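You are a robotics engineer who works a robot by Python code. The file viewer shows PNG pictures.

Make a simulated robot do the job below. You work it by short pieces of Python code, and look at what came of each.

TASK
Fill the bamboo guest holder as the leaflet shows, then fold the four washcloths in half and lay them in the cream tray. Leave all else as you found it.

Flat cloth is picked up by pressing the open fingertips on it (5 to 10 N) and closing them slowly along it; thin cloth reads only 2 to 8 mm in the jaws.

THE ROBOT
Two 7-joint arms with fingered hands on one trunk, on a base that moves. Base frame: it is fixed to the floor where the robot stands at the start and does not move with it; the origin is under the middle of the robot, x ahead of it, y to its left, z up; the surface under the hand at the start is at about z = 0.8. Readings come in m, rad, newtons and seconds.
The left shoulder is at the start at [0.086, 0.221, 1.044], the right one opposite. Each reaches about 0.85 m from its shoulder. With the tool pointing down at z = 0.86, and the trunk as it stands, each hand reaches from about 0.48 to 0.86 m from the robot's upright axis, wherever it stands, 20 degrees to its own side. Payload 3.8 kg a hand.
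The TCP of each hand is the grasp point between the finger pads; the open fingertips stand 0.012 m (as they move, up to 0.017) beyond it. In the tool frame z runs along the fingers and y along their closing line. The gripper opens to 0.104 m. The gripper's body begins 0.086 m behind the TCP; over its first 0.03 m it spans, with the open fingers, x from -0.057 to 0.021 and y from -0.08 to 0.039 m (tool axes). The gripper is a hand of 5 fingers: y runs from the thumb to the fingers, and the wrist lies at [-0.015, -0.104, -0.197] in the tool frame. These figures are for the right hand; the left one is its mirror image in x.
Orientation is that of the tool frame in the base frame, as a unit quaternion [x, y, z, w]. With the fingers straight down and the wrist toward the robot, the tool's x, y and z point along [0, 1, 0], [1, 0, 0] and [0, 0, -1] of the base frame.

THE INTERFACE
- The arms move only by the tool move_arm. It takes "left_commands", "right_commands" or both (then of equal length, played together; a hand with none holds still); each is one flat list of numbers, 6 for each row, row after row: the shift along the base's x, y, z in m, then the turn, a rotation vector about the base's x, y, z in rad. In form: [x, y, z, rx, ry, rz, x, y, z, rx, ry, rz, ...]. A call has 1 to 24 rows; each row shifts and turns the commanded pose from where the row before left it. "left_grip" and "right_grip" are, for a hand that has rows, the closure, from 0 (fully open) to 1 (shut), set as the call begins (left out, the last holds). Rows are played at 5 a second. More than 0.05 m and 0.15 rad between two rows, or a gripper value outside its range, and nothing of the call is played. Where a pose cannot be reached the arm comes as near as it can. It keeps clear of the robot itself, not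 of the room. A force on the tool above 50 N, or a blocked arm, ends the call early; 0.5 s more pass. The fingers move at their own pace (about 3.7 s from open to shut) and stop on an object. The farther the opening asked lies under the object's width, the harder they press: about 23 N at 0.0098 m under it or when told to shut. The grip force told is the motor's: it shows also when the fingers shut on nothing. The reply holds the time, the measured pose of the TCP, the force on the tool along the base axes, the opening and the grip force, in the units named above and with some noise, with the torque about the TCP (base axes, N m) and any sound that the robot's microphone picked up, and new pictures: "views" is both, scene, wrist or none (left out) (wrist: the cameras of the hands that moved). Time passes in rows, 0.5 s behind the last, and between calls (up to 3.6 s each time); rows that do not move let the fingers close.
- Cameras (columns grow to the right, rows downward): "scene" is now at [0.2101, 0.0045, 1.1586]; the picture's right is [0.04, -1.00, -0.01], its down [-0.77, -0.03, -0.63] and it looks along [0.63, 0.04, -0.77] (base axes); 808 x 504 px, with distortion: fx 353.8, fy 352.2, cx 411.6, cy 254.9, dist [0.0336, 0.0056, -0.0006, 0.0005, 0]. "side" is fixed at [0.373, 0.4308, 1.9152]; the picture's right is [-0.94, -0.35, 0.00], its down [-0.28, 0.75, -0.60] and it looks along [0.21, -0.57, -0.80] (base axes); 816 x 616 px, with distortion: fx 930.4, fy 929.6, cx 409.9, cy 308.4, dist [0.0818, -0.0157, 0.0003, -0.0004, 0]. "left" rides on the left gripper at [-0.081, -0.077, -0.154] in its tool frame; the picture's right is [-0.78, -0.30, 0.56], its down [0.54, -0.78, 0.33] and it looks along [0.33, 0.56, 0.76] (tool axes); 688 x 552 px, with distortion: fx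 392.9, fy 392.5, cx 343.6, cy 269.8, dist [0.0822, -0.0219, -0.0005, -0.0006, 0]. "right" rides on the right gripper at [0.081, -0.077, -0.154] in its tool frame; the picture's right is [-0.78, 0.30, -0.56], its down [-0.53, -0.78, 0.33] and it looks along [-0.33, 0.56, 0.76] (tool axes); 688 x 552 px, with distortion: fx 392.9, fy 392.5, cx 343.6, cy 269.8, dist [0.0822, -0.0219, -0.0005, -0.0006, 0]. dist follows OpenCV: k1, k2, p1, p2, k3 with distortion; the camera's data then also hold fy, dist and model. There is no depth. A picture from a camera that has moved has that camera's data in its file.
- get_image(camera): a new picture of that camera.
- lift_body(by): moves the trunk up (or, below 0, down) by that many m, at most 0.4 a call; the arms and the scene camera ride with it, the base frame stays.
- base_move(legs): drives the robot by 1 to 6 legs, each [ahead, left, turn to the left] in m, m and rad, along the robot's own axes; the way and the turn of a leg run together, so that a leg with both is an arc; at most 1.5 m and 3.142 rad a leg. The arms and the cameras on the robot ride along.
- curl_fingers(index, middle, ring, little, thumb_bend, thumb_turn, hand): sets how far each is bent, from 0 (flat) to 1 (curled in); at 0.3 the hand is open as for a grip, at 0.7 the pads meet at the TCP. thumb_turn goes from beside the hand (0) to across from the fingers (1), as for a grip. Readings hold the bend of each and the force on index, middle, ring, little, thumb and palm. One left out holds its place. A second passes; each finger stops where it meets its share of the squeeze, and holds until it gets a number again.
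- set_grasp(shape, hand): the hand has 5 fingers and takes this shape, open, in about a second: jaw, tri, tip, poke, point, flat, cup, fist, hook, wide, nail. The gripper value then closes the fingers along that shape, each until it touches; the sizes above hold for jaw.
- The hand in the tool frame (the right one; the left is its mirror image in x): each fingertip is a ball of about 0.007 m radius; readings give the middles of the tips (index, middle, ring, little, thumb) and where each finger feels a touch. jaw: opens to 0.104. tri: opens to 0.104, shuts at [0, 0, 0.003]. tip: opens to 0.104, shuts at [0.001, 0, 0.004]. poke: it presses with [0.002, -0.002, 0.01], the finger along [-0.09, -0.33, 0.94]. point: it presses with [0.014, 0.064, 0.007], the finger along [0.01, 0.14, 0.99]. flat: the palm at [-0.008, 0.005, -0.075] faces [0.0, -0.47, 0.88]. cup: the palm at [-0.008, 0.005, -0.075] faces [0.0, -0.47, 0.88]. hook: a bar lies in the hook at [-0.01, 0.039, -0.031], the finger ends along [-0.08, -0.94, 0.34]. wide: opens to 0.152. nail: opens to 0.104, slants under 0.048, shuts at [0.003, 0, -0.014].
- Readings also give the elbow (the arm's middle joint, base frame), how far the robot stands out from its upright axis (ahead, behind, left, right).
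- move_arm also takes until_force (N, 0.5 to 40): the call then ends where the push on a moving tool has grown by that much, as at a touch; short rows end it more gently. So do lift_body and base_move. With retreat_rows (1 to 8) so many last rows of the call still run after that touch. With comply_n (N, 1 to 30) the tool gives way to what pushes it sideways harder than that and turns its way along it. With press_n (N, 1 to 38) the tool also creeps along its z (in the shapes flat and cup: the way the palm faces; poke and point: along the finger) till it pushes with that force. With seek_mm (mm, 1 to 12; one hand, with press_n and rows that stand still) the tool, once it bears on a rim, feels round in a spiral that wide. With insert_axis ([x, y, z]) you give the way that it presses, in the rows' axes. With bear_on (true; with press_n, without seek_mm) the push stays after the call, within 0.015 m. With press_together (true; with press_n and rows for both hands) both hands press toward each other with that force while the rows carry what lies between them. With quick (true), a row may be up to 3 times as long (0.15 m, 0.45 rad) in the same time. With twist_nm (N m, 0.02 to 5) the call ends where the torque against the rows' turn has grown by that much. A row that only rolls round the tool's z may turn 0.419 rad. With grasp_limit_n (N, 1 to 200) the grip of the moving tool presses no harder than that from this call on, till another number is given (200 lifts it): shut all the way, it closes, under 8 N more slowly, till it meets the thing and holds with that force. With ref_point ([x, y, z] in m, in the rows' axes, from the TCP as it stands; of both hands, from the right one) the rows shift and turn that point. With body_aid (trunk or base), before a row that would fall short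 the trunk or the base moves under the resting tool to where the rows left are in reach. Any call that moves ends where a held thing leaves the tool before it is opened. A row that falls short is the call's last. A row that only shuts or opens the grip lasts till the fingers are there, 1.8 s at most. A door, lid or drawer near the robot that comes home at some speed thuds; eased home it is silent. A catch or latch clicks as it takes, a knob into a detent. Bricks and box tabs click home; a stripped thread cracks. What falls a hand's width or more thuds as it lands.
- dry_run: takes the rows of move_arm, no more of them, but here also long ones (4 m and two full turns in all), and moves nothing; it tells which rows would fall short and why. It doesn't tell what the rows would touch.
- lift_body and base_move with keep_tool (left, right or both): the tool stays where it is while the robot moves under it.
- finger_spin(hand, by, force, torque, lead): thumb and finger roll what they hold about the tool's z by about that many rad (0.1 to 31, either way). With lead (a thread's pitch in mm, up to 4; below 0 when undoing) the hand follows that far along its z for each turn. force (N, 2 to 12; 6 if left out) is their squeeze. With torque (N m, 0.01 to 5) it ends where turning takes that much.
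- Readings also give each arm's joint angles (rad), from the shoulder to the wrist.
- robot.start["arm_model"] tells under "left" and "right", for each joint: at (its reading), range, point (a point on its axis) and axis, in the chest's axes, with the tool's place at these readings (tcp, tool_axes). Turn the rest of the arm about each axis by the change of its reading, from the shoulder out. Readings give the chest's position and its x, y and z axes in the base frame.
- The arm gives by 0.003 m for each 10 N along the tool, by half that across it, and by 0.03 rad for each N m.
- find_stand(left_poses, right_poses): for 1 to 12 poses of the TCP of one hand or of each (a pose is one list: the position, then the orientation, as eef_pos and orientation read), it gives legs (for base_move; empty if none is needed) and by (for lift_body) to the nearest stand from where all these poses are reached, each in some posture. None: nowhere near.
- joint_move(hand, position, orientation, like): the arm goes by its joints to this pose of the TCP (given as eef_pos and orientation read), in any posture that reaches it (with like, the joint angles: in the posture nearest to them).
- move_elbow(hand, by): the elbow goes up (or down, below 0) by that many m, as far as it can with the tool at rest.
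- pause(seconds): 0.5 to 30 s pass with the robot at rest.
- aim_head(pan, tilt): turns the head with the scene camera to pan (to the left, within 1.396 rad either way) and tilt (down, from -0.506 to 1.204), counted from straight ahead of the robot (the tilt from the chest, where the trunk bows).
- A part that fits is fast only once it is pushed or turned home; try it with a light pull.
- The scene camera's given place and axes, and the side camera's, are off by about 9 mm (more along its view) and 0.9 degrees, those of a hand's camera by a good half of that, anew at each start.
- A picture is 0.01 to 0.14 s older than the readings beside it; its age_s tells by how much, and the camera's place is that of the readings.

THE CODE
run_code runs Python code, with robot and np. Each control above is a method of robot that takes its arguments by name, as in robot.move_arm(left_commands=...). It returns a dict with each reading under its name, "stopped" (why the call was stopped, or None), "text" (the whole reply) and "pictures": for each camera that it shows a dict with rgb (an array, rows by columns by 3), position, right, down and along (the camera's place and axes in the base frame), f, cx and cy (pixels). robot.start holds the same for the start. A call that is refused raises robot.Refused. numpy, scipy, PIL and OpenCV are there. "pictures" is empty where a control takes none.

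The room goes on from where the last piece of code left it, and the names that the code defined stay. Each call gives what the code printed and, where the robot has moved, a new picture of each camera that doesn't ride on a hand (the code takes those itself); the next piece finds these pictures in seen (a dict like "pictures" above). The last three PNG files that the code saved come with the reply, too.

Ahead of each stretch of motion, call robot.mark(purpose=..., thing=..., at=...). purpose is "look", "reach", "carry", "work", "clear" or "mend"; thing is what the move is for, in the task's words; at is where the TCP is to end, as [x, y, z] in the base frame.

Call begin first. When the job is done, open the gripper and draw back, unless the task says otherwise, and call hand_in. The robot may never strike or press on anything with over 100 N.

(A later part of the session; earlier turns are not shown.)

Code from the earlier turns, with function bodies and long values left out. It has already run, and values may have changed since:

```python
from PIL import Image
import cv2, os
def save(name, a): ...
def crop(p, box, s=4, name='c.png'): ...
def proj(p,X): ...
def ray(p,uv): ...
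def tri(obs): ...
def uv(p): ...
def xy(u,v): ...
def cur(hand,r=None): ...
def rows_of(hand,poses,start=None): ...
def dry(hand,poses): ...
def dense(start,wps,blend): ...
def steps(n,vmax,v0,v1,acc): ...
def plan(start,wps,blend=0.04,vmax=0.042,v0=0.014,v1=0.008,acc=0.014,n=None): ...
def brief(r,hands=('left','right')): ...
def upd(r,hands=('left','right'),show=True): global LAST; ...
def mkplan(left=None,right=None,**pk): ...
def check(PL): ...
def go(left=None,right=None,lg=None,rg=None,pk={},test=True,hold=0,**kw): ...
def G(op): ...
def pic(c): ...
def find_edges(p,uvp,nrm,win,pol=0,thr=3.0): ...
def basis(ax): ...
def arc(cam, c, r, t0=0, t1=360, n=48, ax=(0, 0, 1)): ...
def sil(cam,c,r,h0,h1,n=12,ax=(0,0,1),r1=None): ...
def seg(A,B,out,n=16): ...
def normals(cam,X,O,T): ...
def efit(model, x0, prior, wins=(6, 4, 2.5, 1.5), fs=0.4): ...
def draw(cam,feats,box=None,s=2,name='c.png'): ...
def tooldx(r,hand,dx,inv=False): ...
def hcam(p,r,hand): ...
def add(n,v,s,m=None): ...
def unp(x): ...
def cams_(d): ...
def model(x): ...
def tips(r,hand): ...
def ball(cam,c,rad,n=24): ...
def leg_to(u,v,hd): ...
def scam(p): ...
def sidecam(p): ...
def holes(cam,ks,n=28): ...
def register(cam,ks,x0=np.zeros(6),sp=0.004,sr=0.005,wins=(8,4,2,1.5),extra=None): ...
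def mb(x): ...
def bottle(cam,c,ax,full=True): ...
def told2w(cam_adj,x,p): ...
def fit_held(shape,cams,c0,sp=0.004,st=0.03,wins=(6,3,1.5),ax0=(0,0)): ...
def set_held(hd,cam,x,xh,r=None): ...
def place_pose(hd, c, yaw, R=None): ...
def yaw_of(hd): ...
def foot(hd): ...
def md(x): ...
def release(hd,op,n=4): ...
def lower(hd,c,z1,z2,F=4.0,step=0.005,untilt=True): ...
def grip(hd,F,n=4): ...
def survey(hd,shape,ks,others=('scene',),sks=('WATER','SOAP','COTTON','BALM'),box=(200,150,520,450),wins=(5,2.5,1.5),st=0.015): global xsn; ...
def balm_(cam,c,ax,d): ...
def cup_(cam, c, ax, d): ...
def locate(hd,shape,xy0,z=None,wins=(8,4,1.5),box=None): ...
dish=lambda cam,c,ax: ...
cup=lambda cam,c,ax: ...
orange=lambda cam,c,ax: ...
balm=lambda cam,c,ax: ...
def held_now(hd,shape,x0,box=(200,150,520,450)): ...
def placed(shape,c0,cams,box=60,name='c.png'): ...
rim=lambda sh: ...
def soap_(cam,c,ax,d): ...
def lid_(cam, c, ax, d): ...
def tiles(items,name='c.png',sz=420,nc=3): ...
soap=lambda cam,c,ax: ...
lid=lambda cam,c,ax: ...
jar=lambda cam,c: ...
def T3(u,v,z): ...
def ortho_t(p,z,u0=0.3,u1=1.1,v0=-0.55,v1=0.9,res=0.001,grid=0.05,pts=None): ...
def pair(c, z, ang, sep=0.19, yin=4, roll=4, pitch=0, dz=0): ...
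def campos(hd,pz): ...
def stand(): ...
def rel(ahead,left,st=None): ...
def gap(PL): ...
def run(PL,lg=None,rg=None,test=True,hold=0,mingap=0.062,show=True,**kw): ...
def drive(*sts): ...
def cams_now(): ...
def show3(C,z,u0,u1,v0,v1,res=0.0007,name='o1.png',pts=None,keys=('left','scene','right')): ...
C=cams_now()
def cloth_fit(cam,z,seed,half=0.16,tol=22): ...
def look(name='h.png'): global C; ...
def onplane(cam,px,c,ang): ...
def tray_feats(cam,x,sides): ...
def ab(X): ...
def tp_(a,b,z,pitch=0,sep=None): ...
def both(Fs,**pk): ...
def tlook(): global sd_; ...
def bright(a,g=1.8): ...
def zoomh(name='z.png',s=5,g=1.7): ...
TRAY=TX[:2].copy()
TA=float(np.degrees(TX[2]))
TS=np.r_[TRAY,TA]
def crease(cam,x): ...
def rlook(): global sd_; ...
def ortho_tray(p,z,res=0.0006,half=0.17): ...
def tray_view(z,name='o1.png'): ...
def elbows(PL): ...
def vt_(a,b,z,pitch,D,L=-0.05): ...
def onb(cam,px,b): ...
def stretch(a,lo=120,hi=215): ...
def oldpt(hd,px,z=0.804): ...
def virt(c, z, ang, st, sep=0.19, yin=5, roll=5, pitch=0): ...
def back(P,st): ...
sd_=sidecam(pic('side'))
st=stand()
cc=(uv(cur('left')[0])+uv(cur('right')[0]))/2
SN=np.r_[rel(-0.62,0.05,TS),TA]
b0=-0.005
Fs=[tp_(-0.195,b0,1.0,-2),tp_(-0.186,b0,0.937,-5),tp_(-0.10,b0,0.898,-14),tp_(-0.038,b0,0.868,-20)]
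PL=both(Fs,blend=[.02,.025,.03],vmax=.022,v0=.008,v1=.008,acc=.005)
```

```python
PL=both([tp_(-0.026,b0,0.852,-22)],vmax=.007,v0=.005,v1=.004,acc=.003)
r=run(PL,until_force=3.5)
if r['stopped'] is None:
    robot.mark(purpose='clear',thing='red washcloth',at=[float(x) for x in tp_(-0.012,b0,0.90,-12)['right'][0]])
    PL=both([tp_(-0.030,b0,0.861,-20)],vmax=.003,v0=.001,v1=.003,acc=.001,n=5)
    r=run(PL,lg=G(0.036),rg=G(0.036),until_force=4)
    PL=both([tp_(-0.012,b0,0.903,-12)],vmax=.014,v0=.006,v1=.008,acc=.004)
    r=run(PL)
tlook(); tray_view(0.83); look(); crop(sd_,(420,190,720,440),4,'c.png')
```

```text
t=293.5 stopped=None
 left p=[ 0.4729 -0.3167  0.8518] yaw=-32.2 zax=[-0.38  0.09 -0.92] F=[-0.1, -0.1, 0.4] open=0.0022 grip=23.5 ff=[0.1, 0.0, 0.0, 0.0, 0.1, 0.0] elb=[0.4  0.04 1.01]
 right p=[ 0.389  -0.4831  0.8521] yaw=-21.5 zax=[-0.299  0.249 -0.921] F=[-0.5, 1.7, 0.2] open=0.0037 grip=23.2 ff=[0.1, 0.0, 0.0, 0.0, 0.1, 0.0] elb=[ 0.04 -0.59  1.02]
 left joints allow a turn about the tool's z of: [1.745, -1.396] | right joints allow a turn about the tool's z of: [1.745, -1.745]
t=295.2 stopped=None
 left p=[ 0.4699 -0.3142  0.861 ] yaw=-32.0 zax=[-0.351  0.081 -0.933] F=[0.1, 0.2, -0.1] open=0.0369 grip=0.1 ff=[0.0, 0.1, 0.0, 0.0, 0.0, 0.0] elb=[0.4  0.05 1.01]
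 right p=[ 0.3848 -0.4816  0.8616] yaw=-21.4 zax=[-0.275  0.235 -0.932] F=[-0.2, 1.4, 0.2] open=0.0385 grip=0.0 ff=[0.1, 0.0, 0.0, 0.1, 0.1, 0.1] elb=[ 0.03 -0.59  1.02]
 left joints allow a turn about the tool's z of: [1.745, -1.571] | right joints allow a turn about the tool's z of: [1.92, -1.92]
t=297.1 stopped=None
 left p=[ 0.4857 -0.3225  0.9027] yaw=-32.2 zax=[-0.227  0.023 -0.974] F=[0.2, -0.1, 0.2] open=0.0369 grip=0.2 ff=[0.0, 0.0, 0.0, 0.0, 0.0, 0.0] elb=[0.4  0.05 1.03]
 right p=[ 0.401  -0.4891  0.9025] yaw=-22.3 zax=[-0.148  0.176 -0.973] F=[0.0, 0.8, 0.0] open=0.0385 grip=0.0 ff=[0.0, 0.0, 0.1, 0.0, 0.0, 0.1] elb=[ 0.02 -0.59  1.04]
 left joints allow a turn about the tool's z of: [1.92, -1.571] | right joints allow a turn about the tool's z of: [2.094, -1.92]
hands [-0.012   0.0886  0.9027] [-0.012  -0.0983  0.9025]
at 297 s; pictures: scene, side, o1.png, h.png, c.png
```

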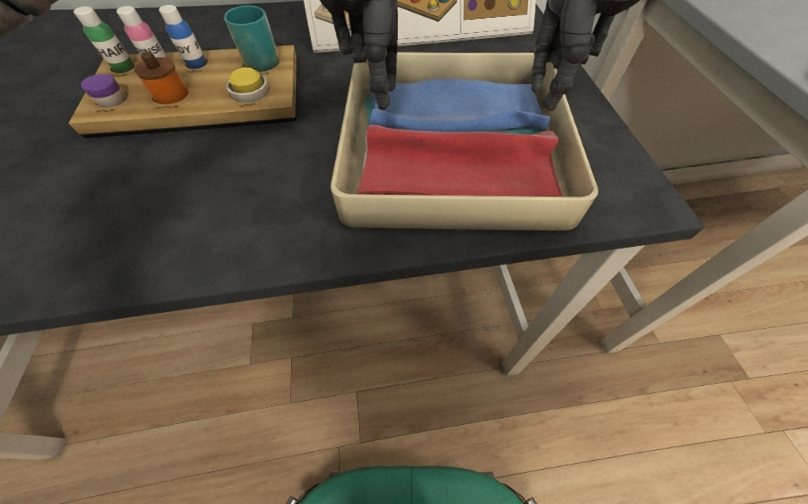

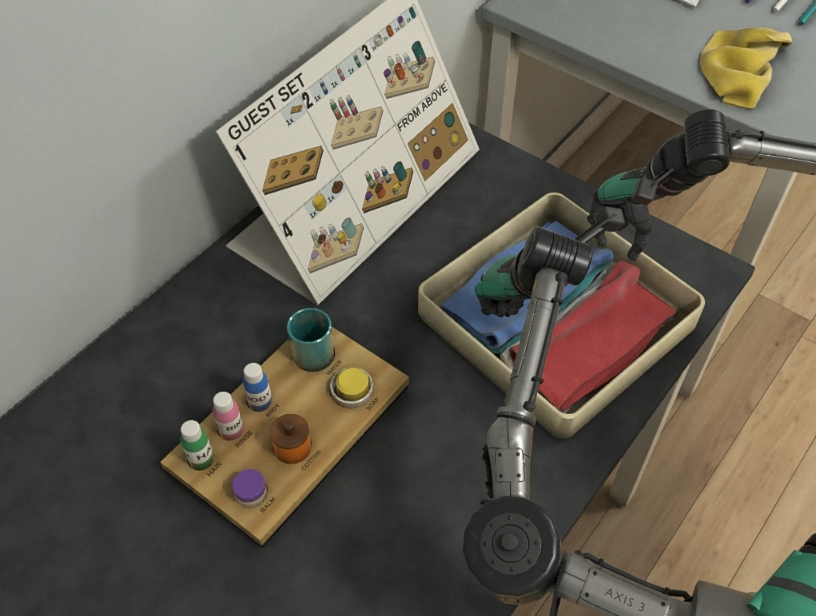

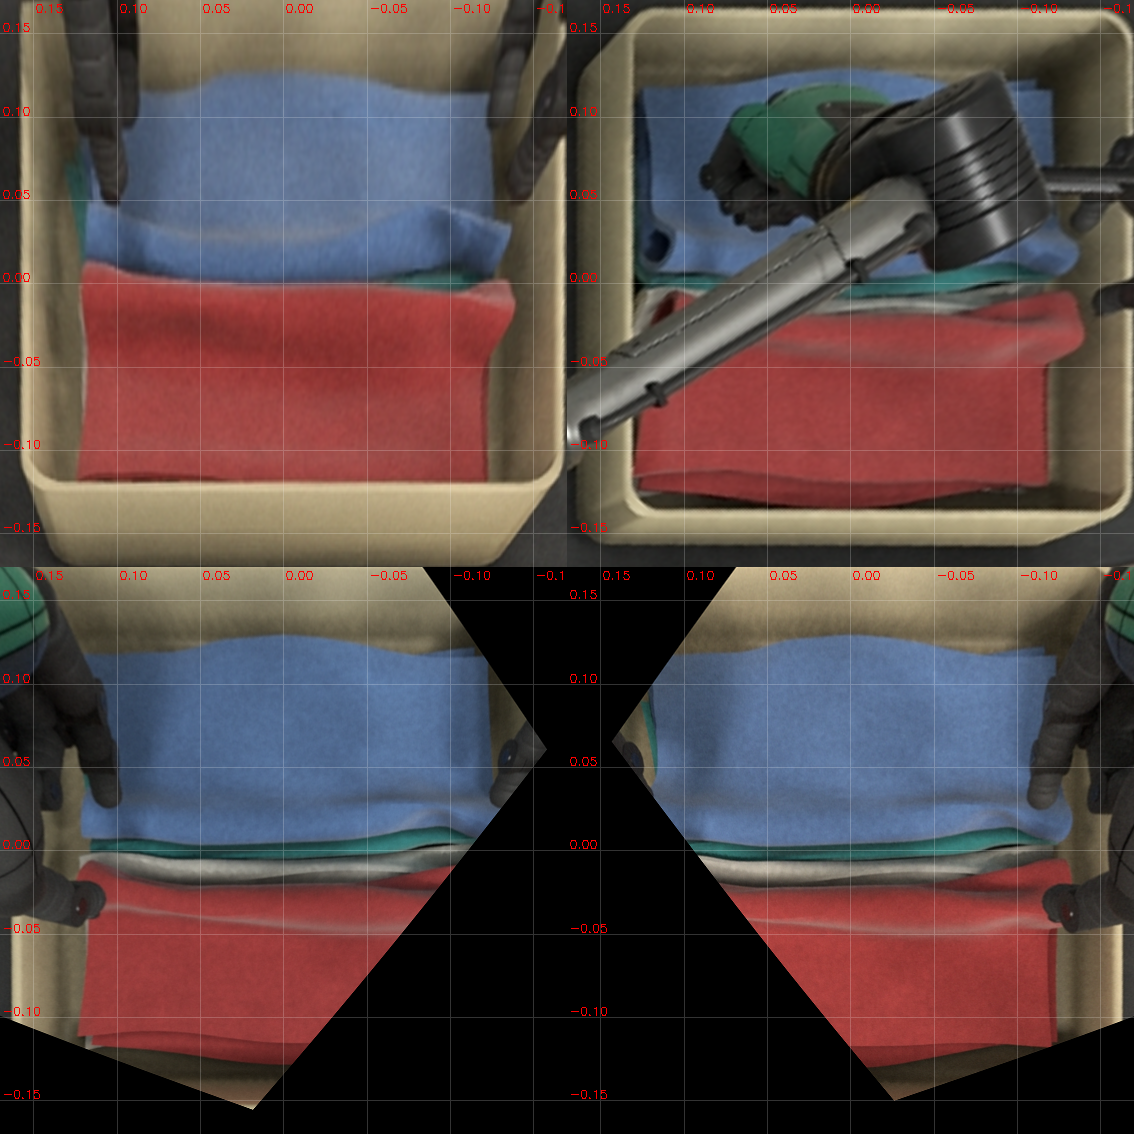

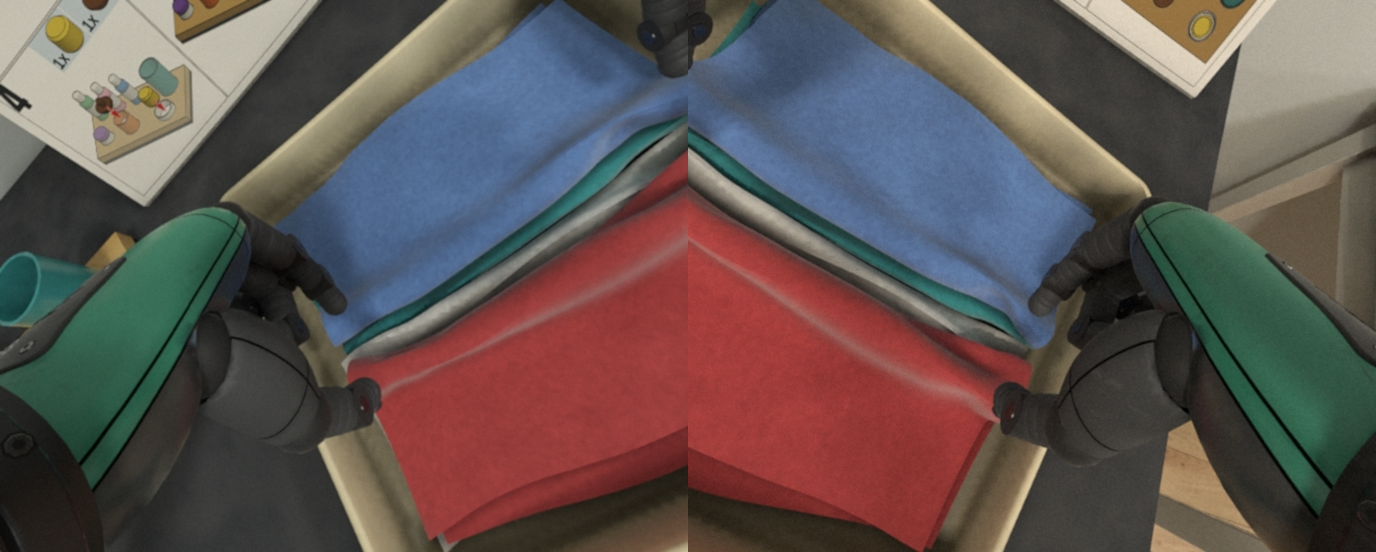

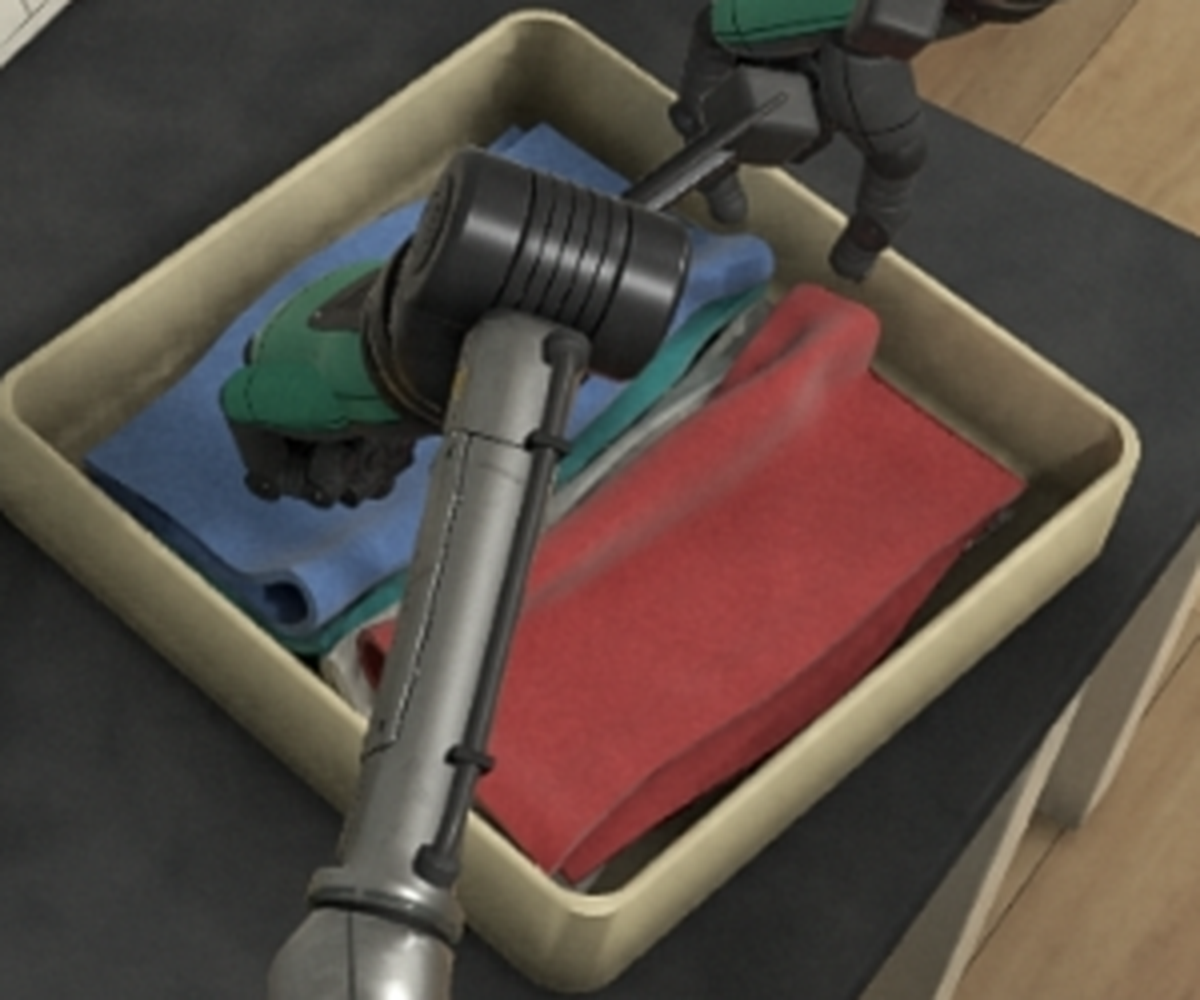

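```python
def zoom(cam,box,s): return np.array(Image.fromarray(bright(cam['rgb'],1.3)).crop(box).resize(((box[2]-box[0])*s,(box[3]-box[1])*s),Image.LANCZOS))
save('z.png',np.hstack([zoom(C['scene'],(500,95,580,175),10),zoom(sd_,(575,235,655,315),10)]))
save('z2.png',np.hstack([zoom(C['scene'],(345,95,425,175),10),zoom(sd_,(470,310,550,390),10)]))
# dense stereo between the two hand cameras along the tray's middle strip
def ncc_height(a_list,b0_,b1_,cams=('left','right')):
    out=[]
    for a_ in a_list:
        best=[]
        for z in np.arange(0.81,0.885,0.001):
            A,B=np.meshgrid(np.arange(a_-0.005,a_+0.0051,0.0007),np.arange(b0_,b1_,0.0007),indexing='ij'); t=np.radians(TA)
            U=TRAY[0]+A*np.cos(t)-B*np.sin(t); V=TRAY[1]+A*np.sin(t)+B*np.cos(t); XY=xy(U.ravel(),V.ravel()); W=np.c_[XY[0],XY[1],np.full(A.size,z)]
            ims=[]
            for k in cams:
                q=proj(C[k],W); g=C[k]['rgb'].astype('f4').sum(2); g=cv2.GaussianBlur(g,(0,0),0.8)-cv2.GaussianBlur(g,(0,0),5)
                im=cv2.remap(g,q[:,0].reshape(A.shape).astype('f4'),q[:,1].reshape(A.shape).astype('f4'),cv2.INTER_LINEAR); im=im-im.mean(1,keepdims=True); ims.append(im.ravel()/(np.linalg.norm(im)+1e-6))
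            best.append((ims[0]@ims[1],z))
        out.append((a_,)+max(best))
    return np.array(out)
print(np.round(ncc_height(np.arange(-0.09,0.11,0.01),-0.025,0.02),3))
```

```text
[[-0.09   0.22   0.83 ]
 [-0.08   0.388  0.828]
 [-0.07   0.262  0.828]
 [-0.06   0.34   0.826]
 [-0.05   0.874  0.864]
 [-0.04   0.739  0.857]
 [-0.03   0.425  0.867]
 [-0.02   0.553  0.827]
 [-0.01   0.719  0.81 ]
 [-0.     0.758  0.832]
 [ 0.01   0.718  0.828]
 [ 0.02   0.766  0.839]
 [ 0.03   0.564  0.834]
 [ 0.04   0.656  0.828]
 [ 0.05   0.792  0.828]
 [ 0.06   0.687  0.828]
 [ 0.07   0.727  0.828]
 [ 0.08   0.772  0.83 ]
 [ 0.09   0.713  0.829]
 [ 0.1    0.805  0.831]]
at 297 s; pictures: z.png, z2.png
```

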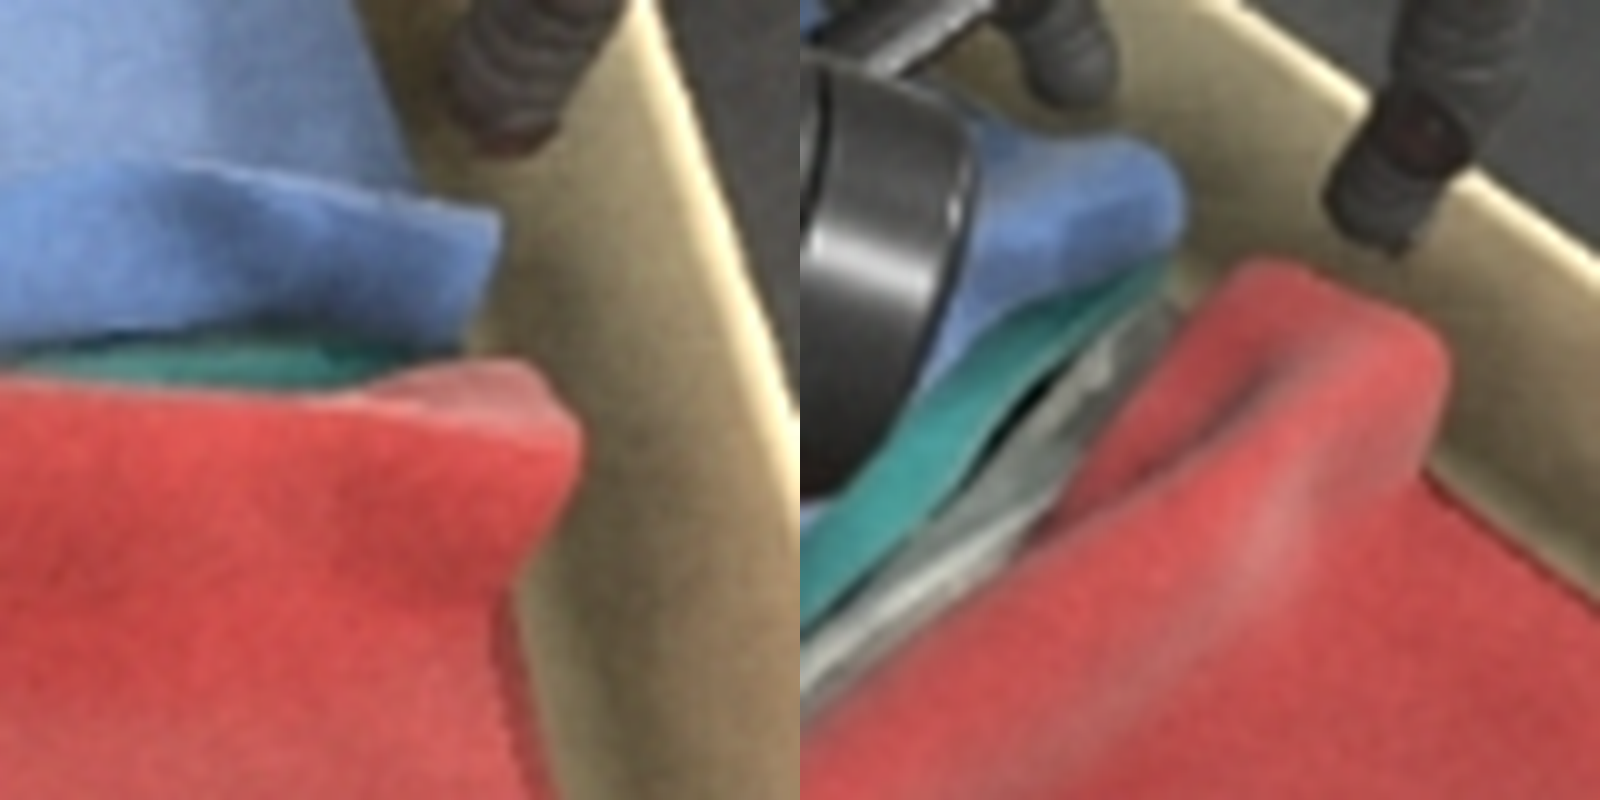

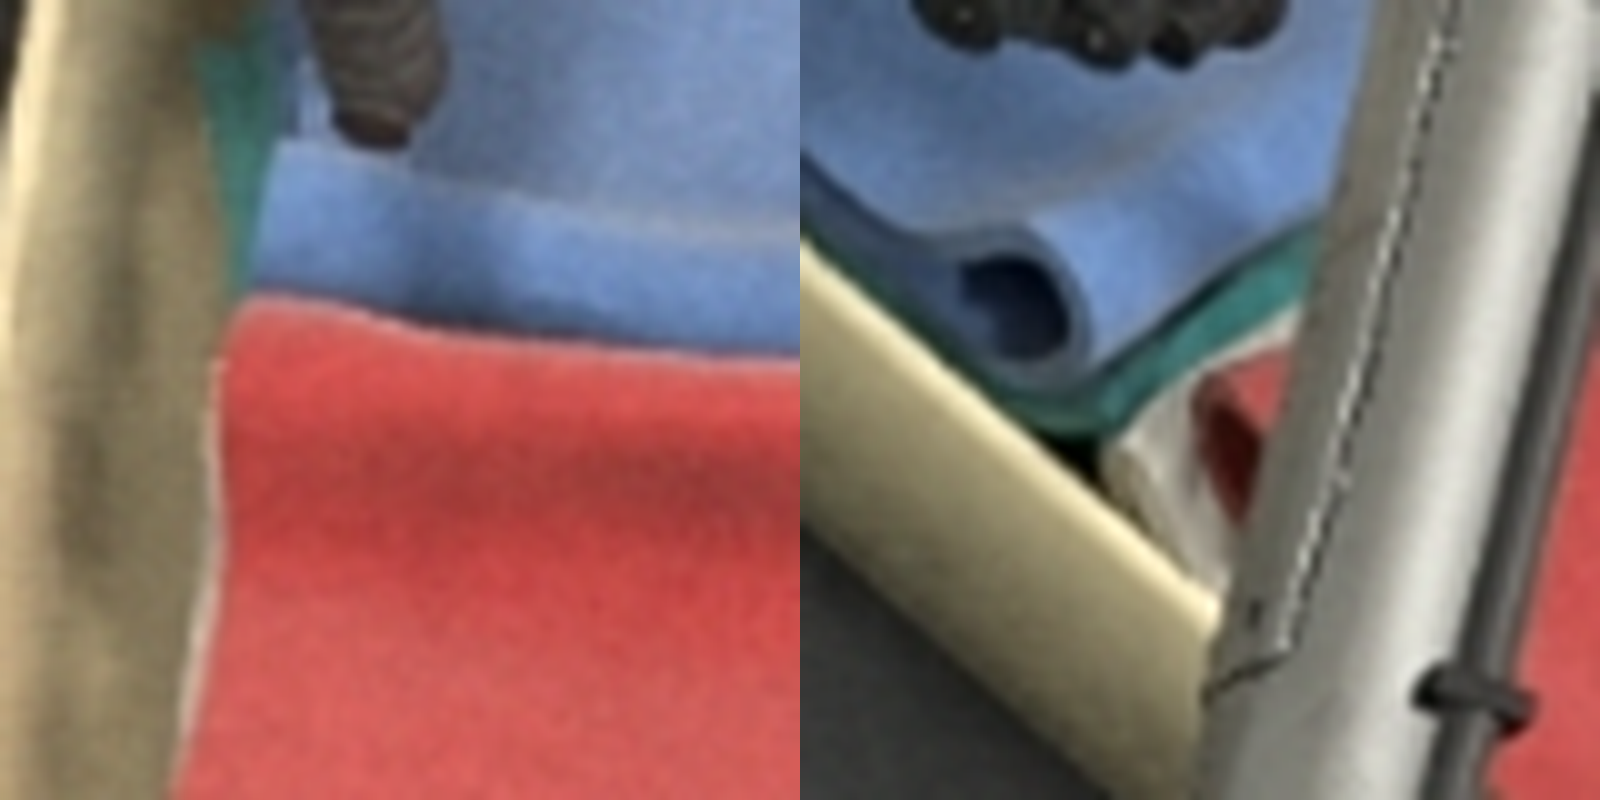

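```python
for nm,obs in {'redR':[(C['scene'],np.array([557.6,137.6])),(sd_,np.array([637.5,268.0]))],
               'redR2':[(C['scene'],np.array([552.3,131.3])),(sd_,np.array([623.0,260.8]))],
               'blueR':[(C['scene'],np.array([549.5,116.2])),(sd_,np.array([609.5,249.5]))],
               'blueL':[(C['scene'],np.array([373,109.3])),(sd_,np.array([492.5,332.]))],
               'redL':[(C['scene'],np.array([369.3,125])),(sd_,np.array([512.5,347.5]))]}.items():
    X,e=tri(obs); print(nm,ab(X),np.round(e,1))
# red ridge in the middle: silhouette in scene camera intersected with planes a=const
for px in [(420,131),(460,132.5),(500,134)]:
    d=ray(C['scene'],np.array(px,float))[0]; f=lambda t: ab(C['scene']['position']+t*d)
    print(px,[np.round(f((a_-f(0)[0])/(f(1)[0]-f(0)[0])),3) for a_ in (-0.02,-0.027,-0.035)])
```

```text
redR [-0.0396 -0.125   0.8505] [1.3 1. ]
redR2 [-0.012  -0.1281  0.8391] [0.7 0.6]
blueR [ 0.0145 -0.1277  0.843 ] [1.  0.8]
blueL [0.0239 0.1133 0.8459] [0.1 0.1]
redL [-0.0156  0.1145  0.8504] [0.2 0.2]
(420, 131) [array([-0.02 ,  0.048,  0.845]), array([-0.027,  0.048,  0.851]), array([-0.035,  0.048,  0.857])]
(460, 132.5) [array([-0.02 , -0.005,  0.843]), array([-0.027, -0.004,  0.849]), array([-0.035, -0.003,  0.855])]
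(500, 134) [array([-0.02 , -0.058,  0.841]), array([-0.027, -0.056,  0.847]), array([-0.035, -0.054,  0.853])]
at 297 s; pictures: none, as the robot has not moved
```

```python
F=tp_(-0.15,0.01,1.02,0,0.36)
robot.mark(purpose='clear',thing='cream tray',at=[float(x) for x in F['right'][0]])
PL=both([tp_(-0.03,b0,0.965,-6,0.22),F],blend=0.05,vmax=0.034,v0=0.012,v1=0.008,acc=0.008)
E=elbows(PL); print(E['left'][-1],E['right'][-1],E['left'][:,2].min(),E['right'][:,2].min())
r=run(PL,lg=0.0,rg=0.0)
tlook(); tray_view(0.83)
crop(sd_,(150,290,420,550),4,'c.png'); crop(sd_,(210,0,490,310),4,'c2.png')
```

```text
[0.2972 0.3002 1.0624 0.0001] [ 0.0546 -0.6231  1.0658  0.0001] 1.0322231932547563 1.0384359409772754
t=299.7 stopped=None
 left p=[ 0.4088 -0.169   1.0208] yaw=-32.0 zax=[-0.048 -0.074 -0.996] F=[0.1, 0.1, 0.2] open=0.0970 grip=0.0 ff=[0.0, 0.0, 0.0, 0.0, 0.1, 0.1] elb=[0.37 0.2  1.06]
 right p=[ 0.245  -0.4897  1.0201] yaw=-21.8 zax=[ 0.03   0.083 -0.996] F=[0.1, 0.1, -0.2] open=0.0973 grip=0.2 ff=[0.1, 0.0, 0.0, 0.1, 0.0, 0.0] elb=[-0.12 -0.61  1.06]
 left joints allow a turn about the tool's z of: [3.491, -2.443] | right joints allow a turn about the tool's z of: [2.443, -3.316]
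hands [-0.1502  0.1905  1.0208] [-0.1507 -0.1696  1.0201]
at 302 s; pictures: scene, side, o1.png, c.png, c2.png
```

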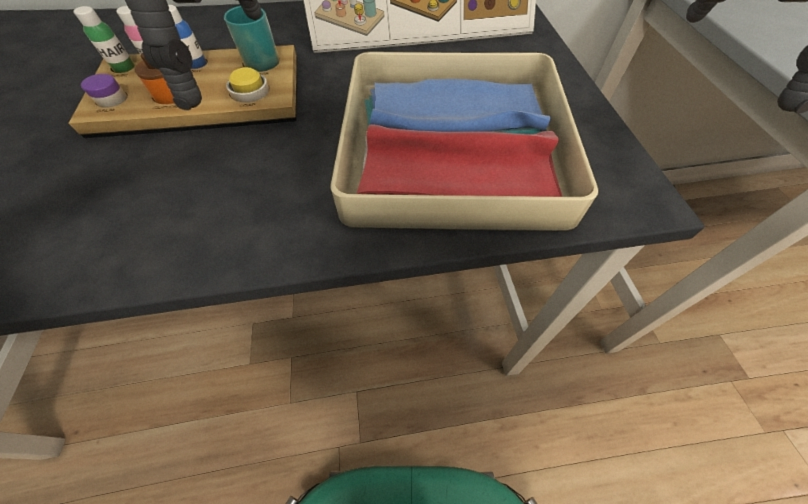

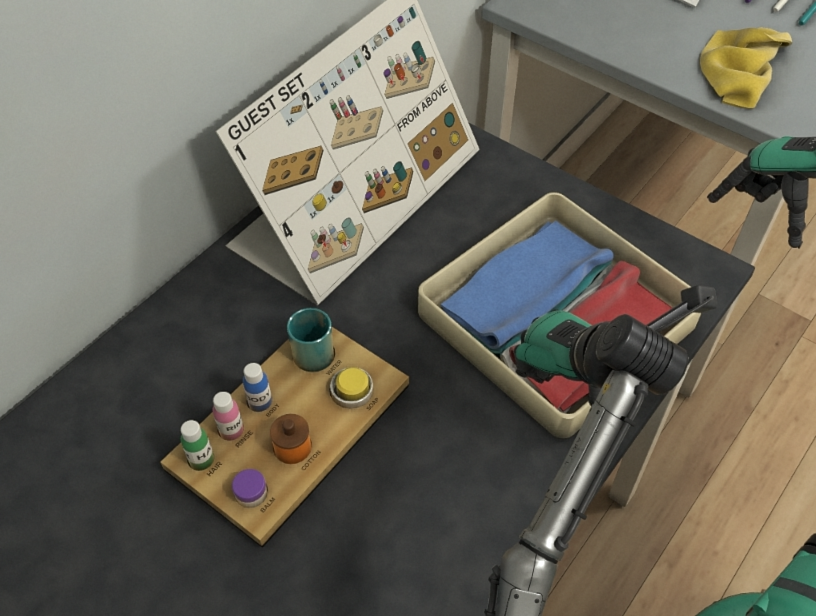

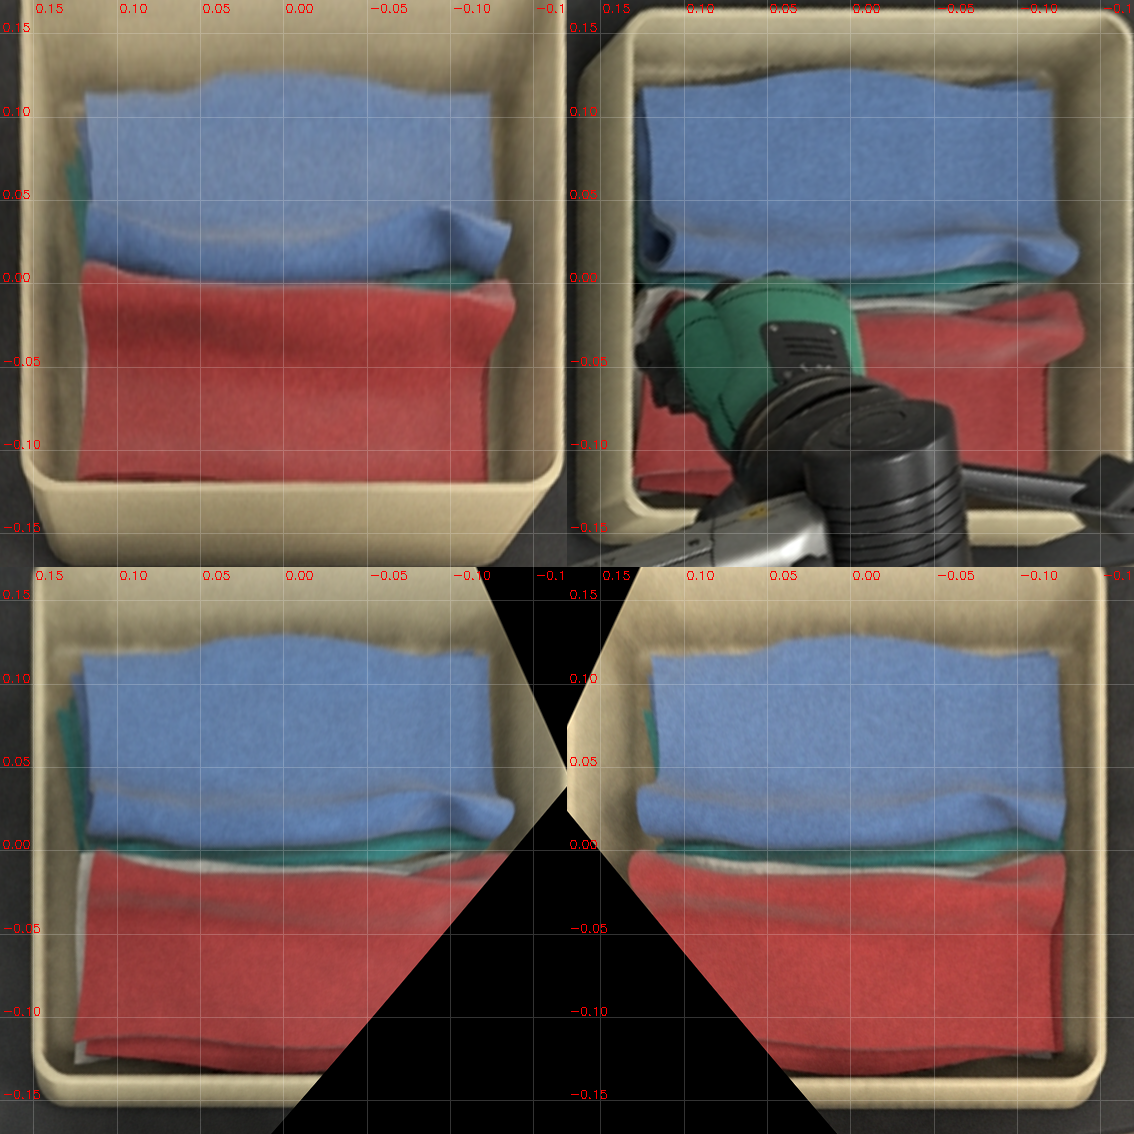

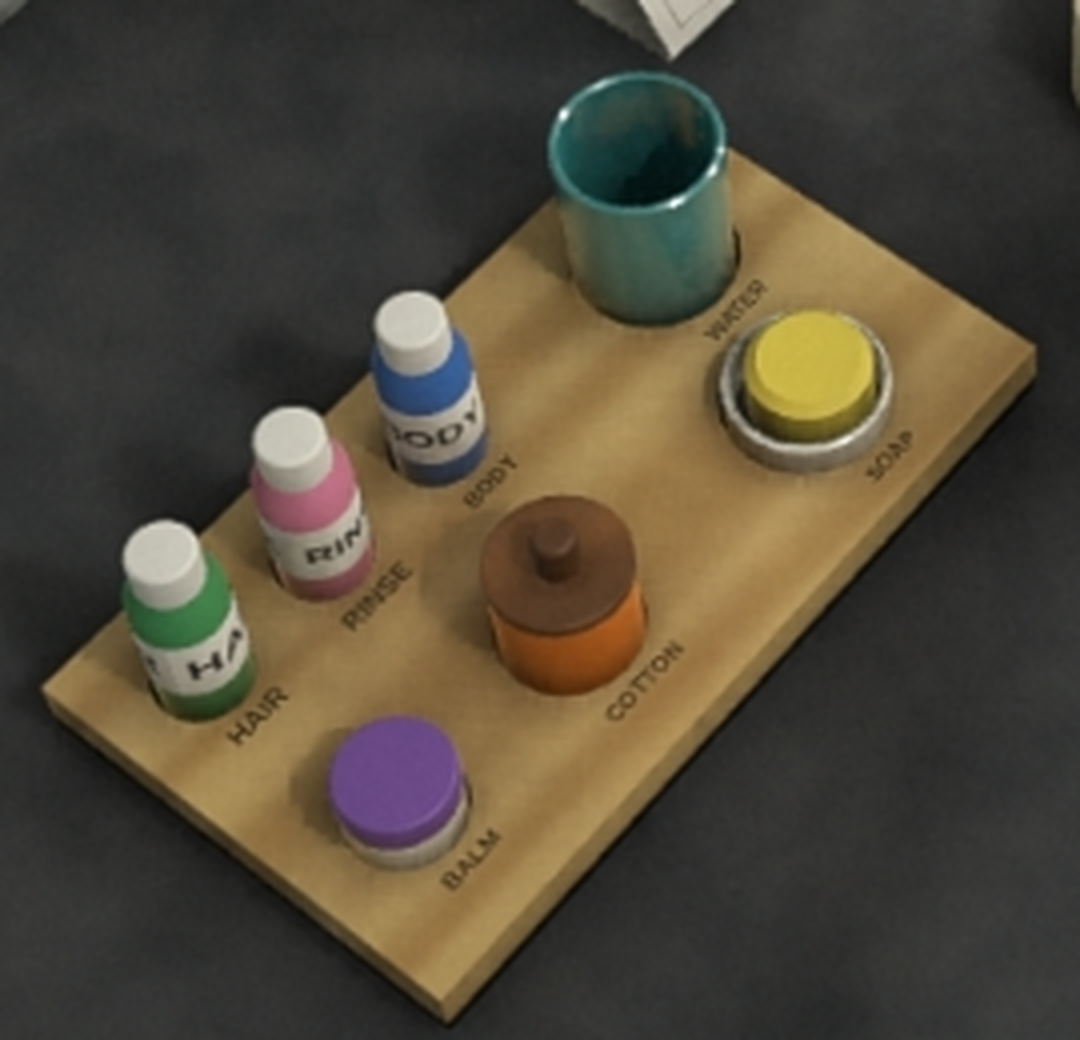

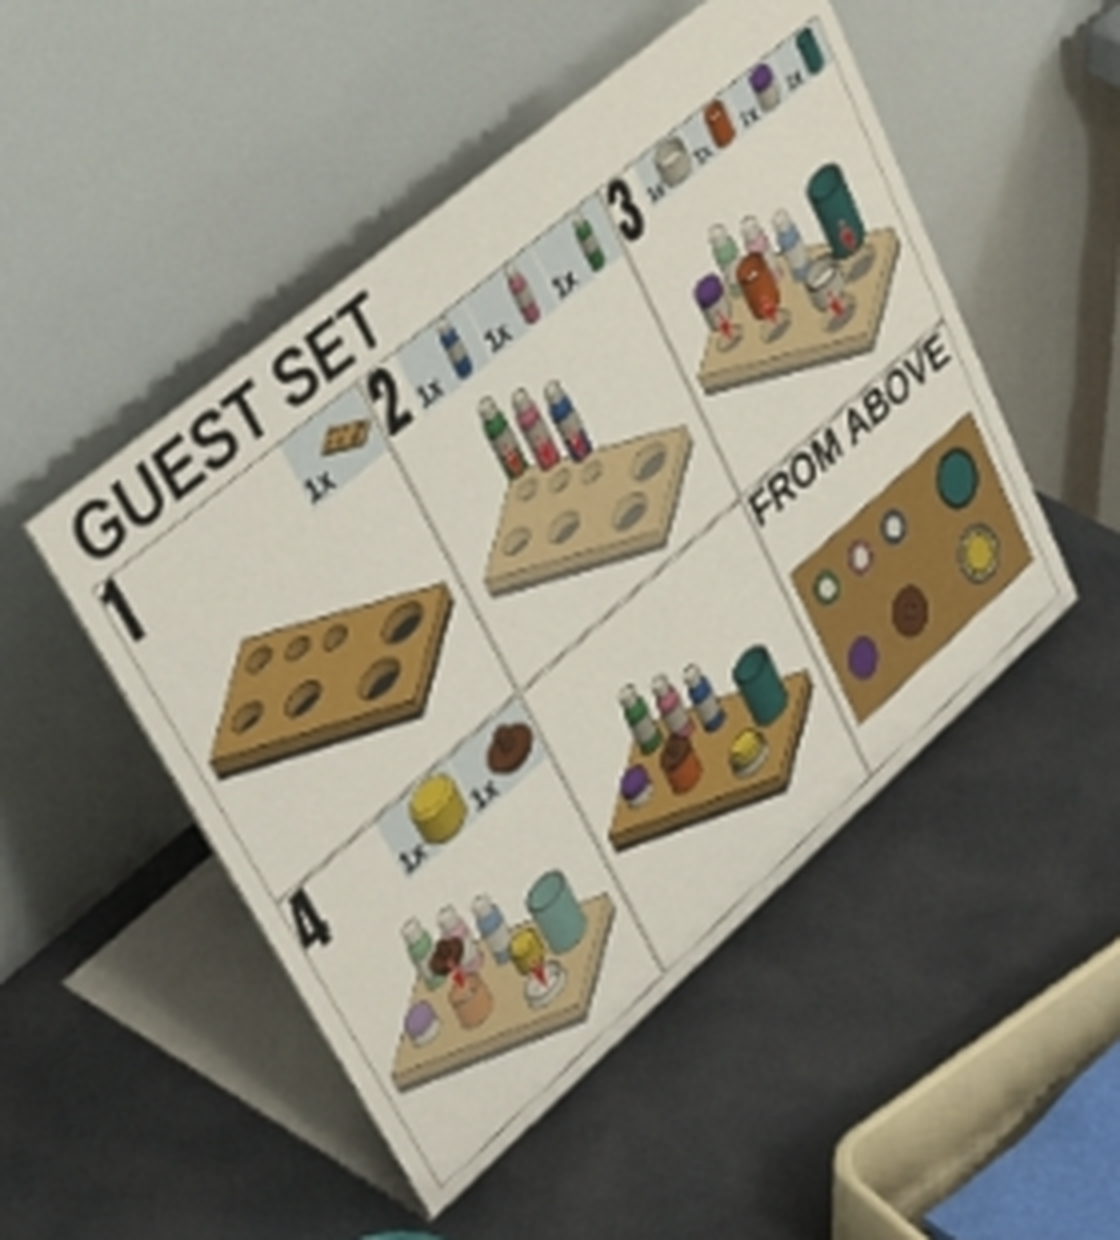

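Request:
hand_in()

```text
Handed in.
```

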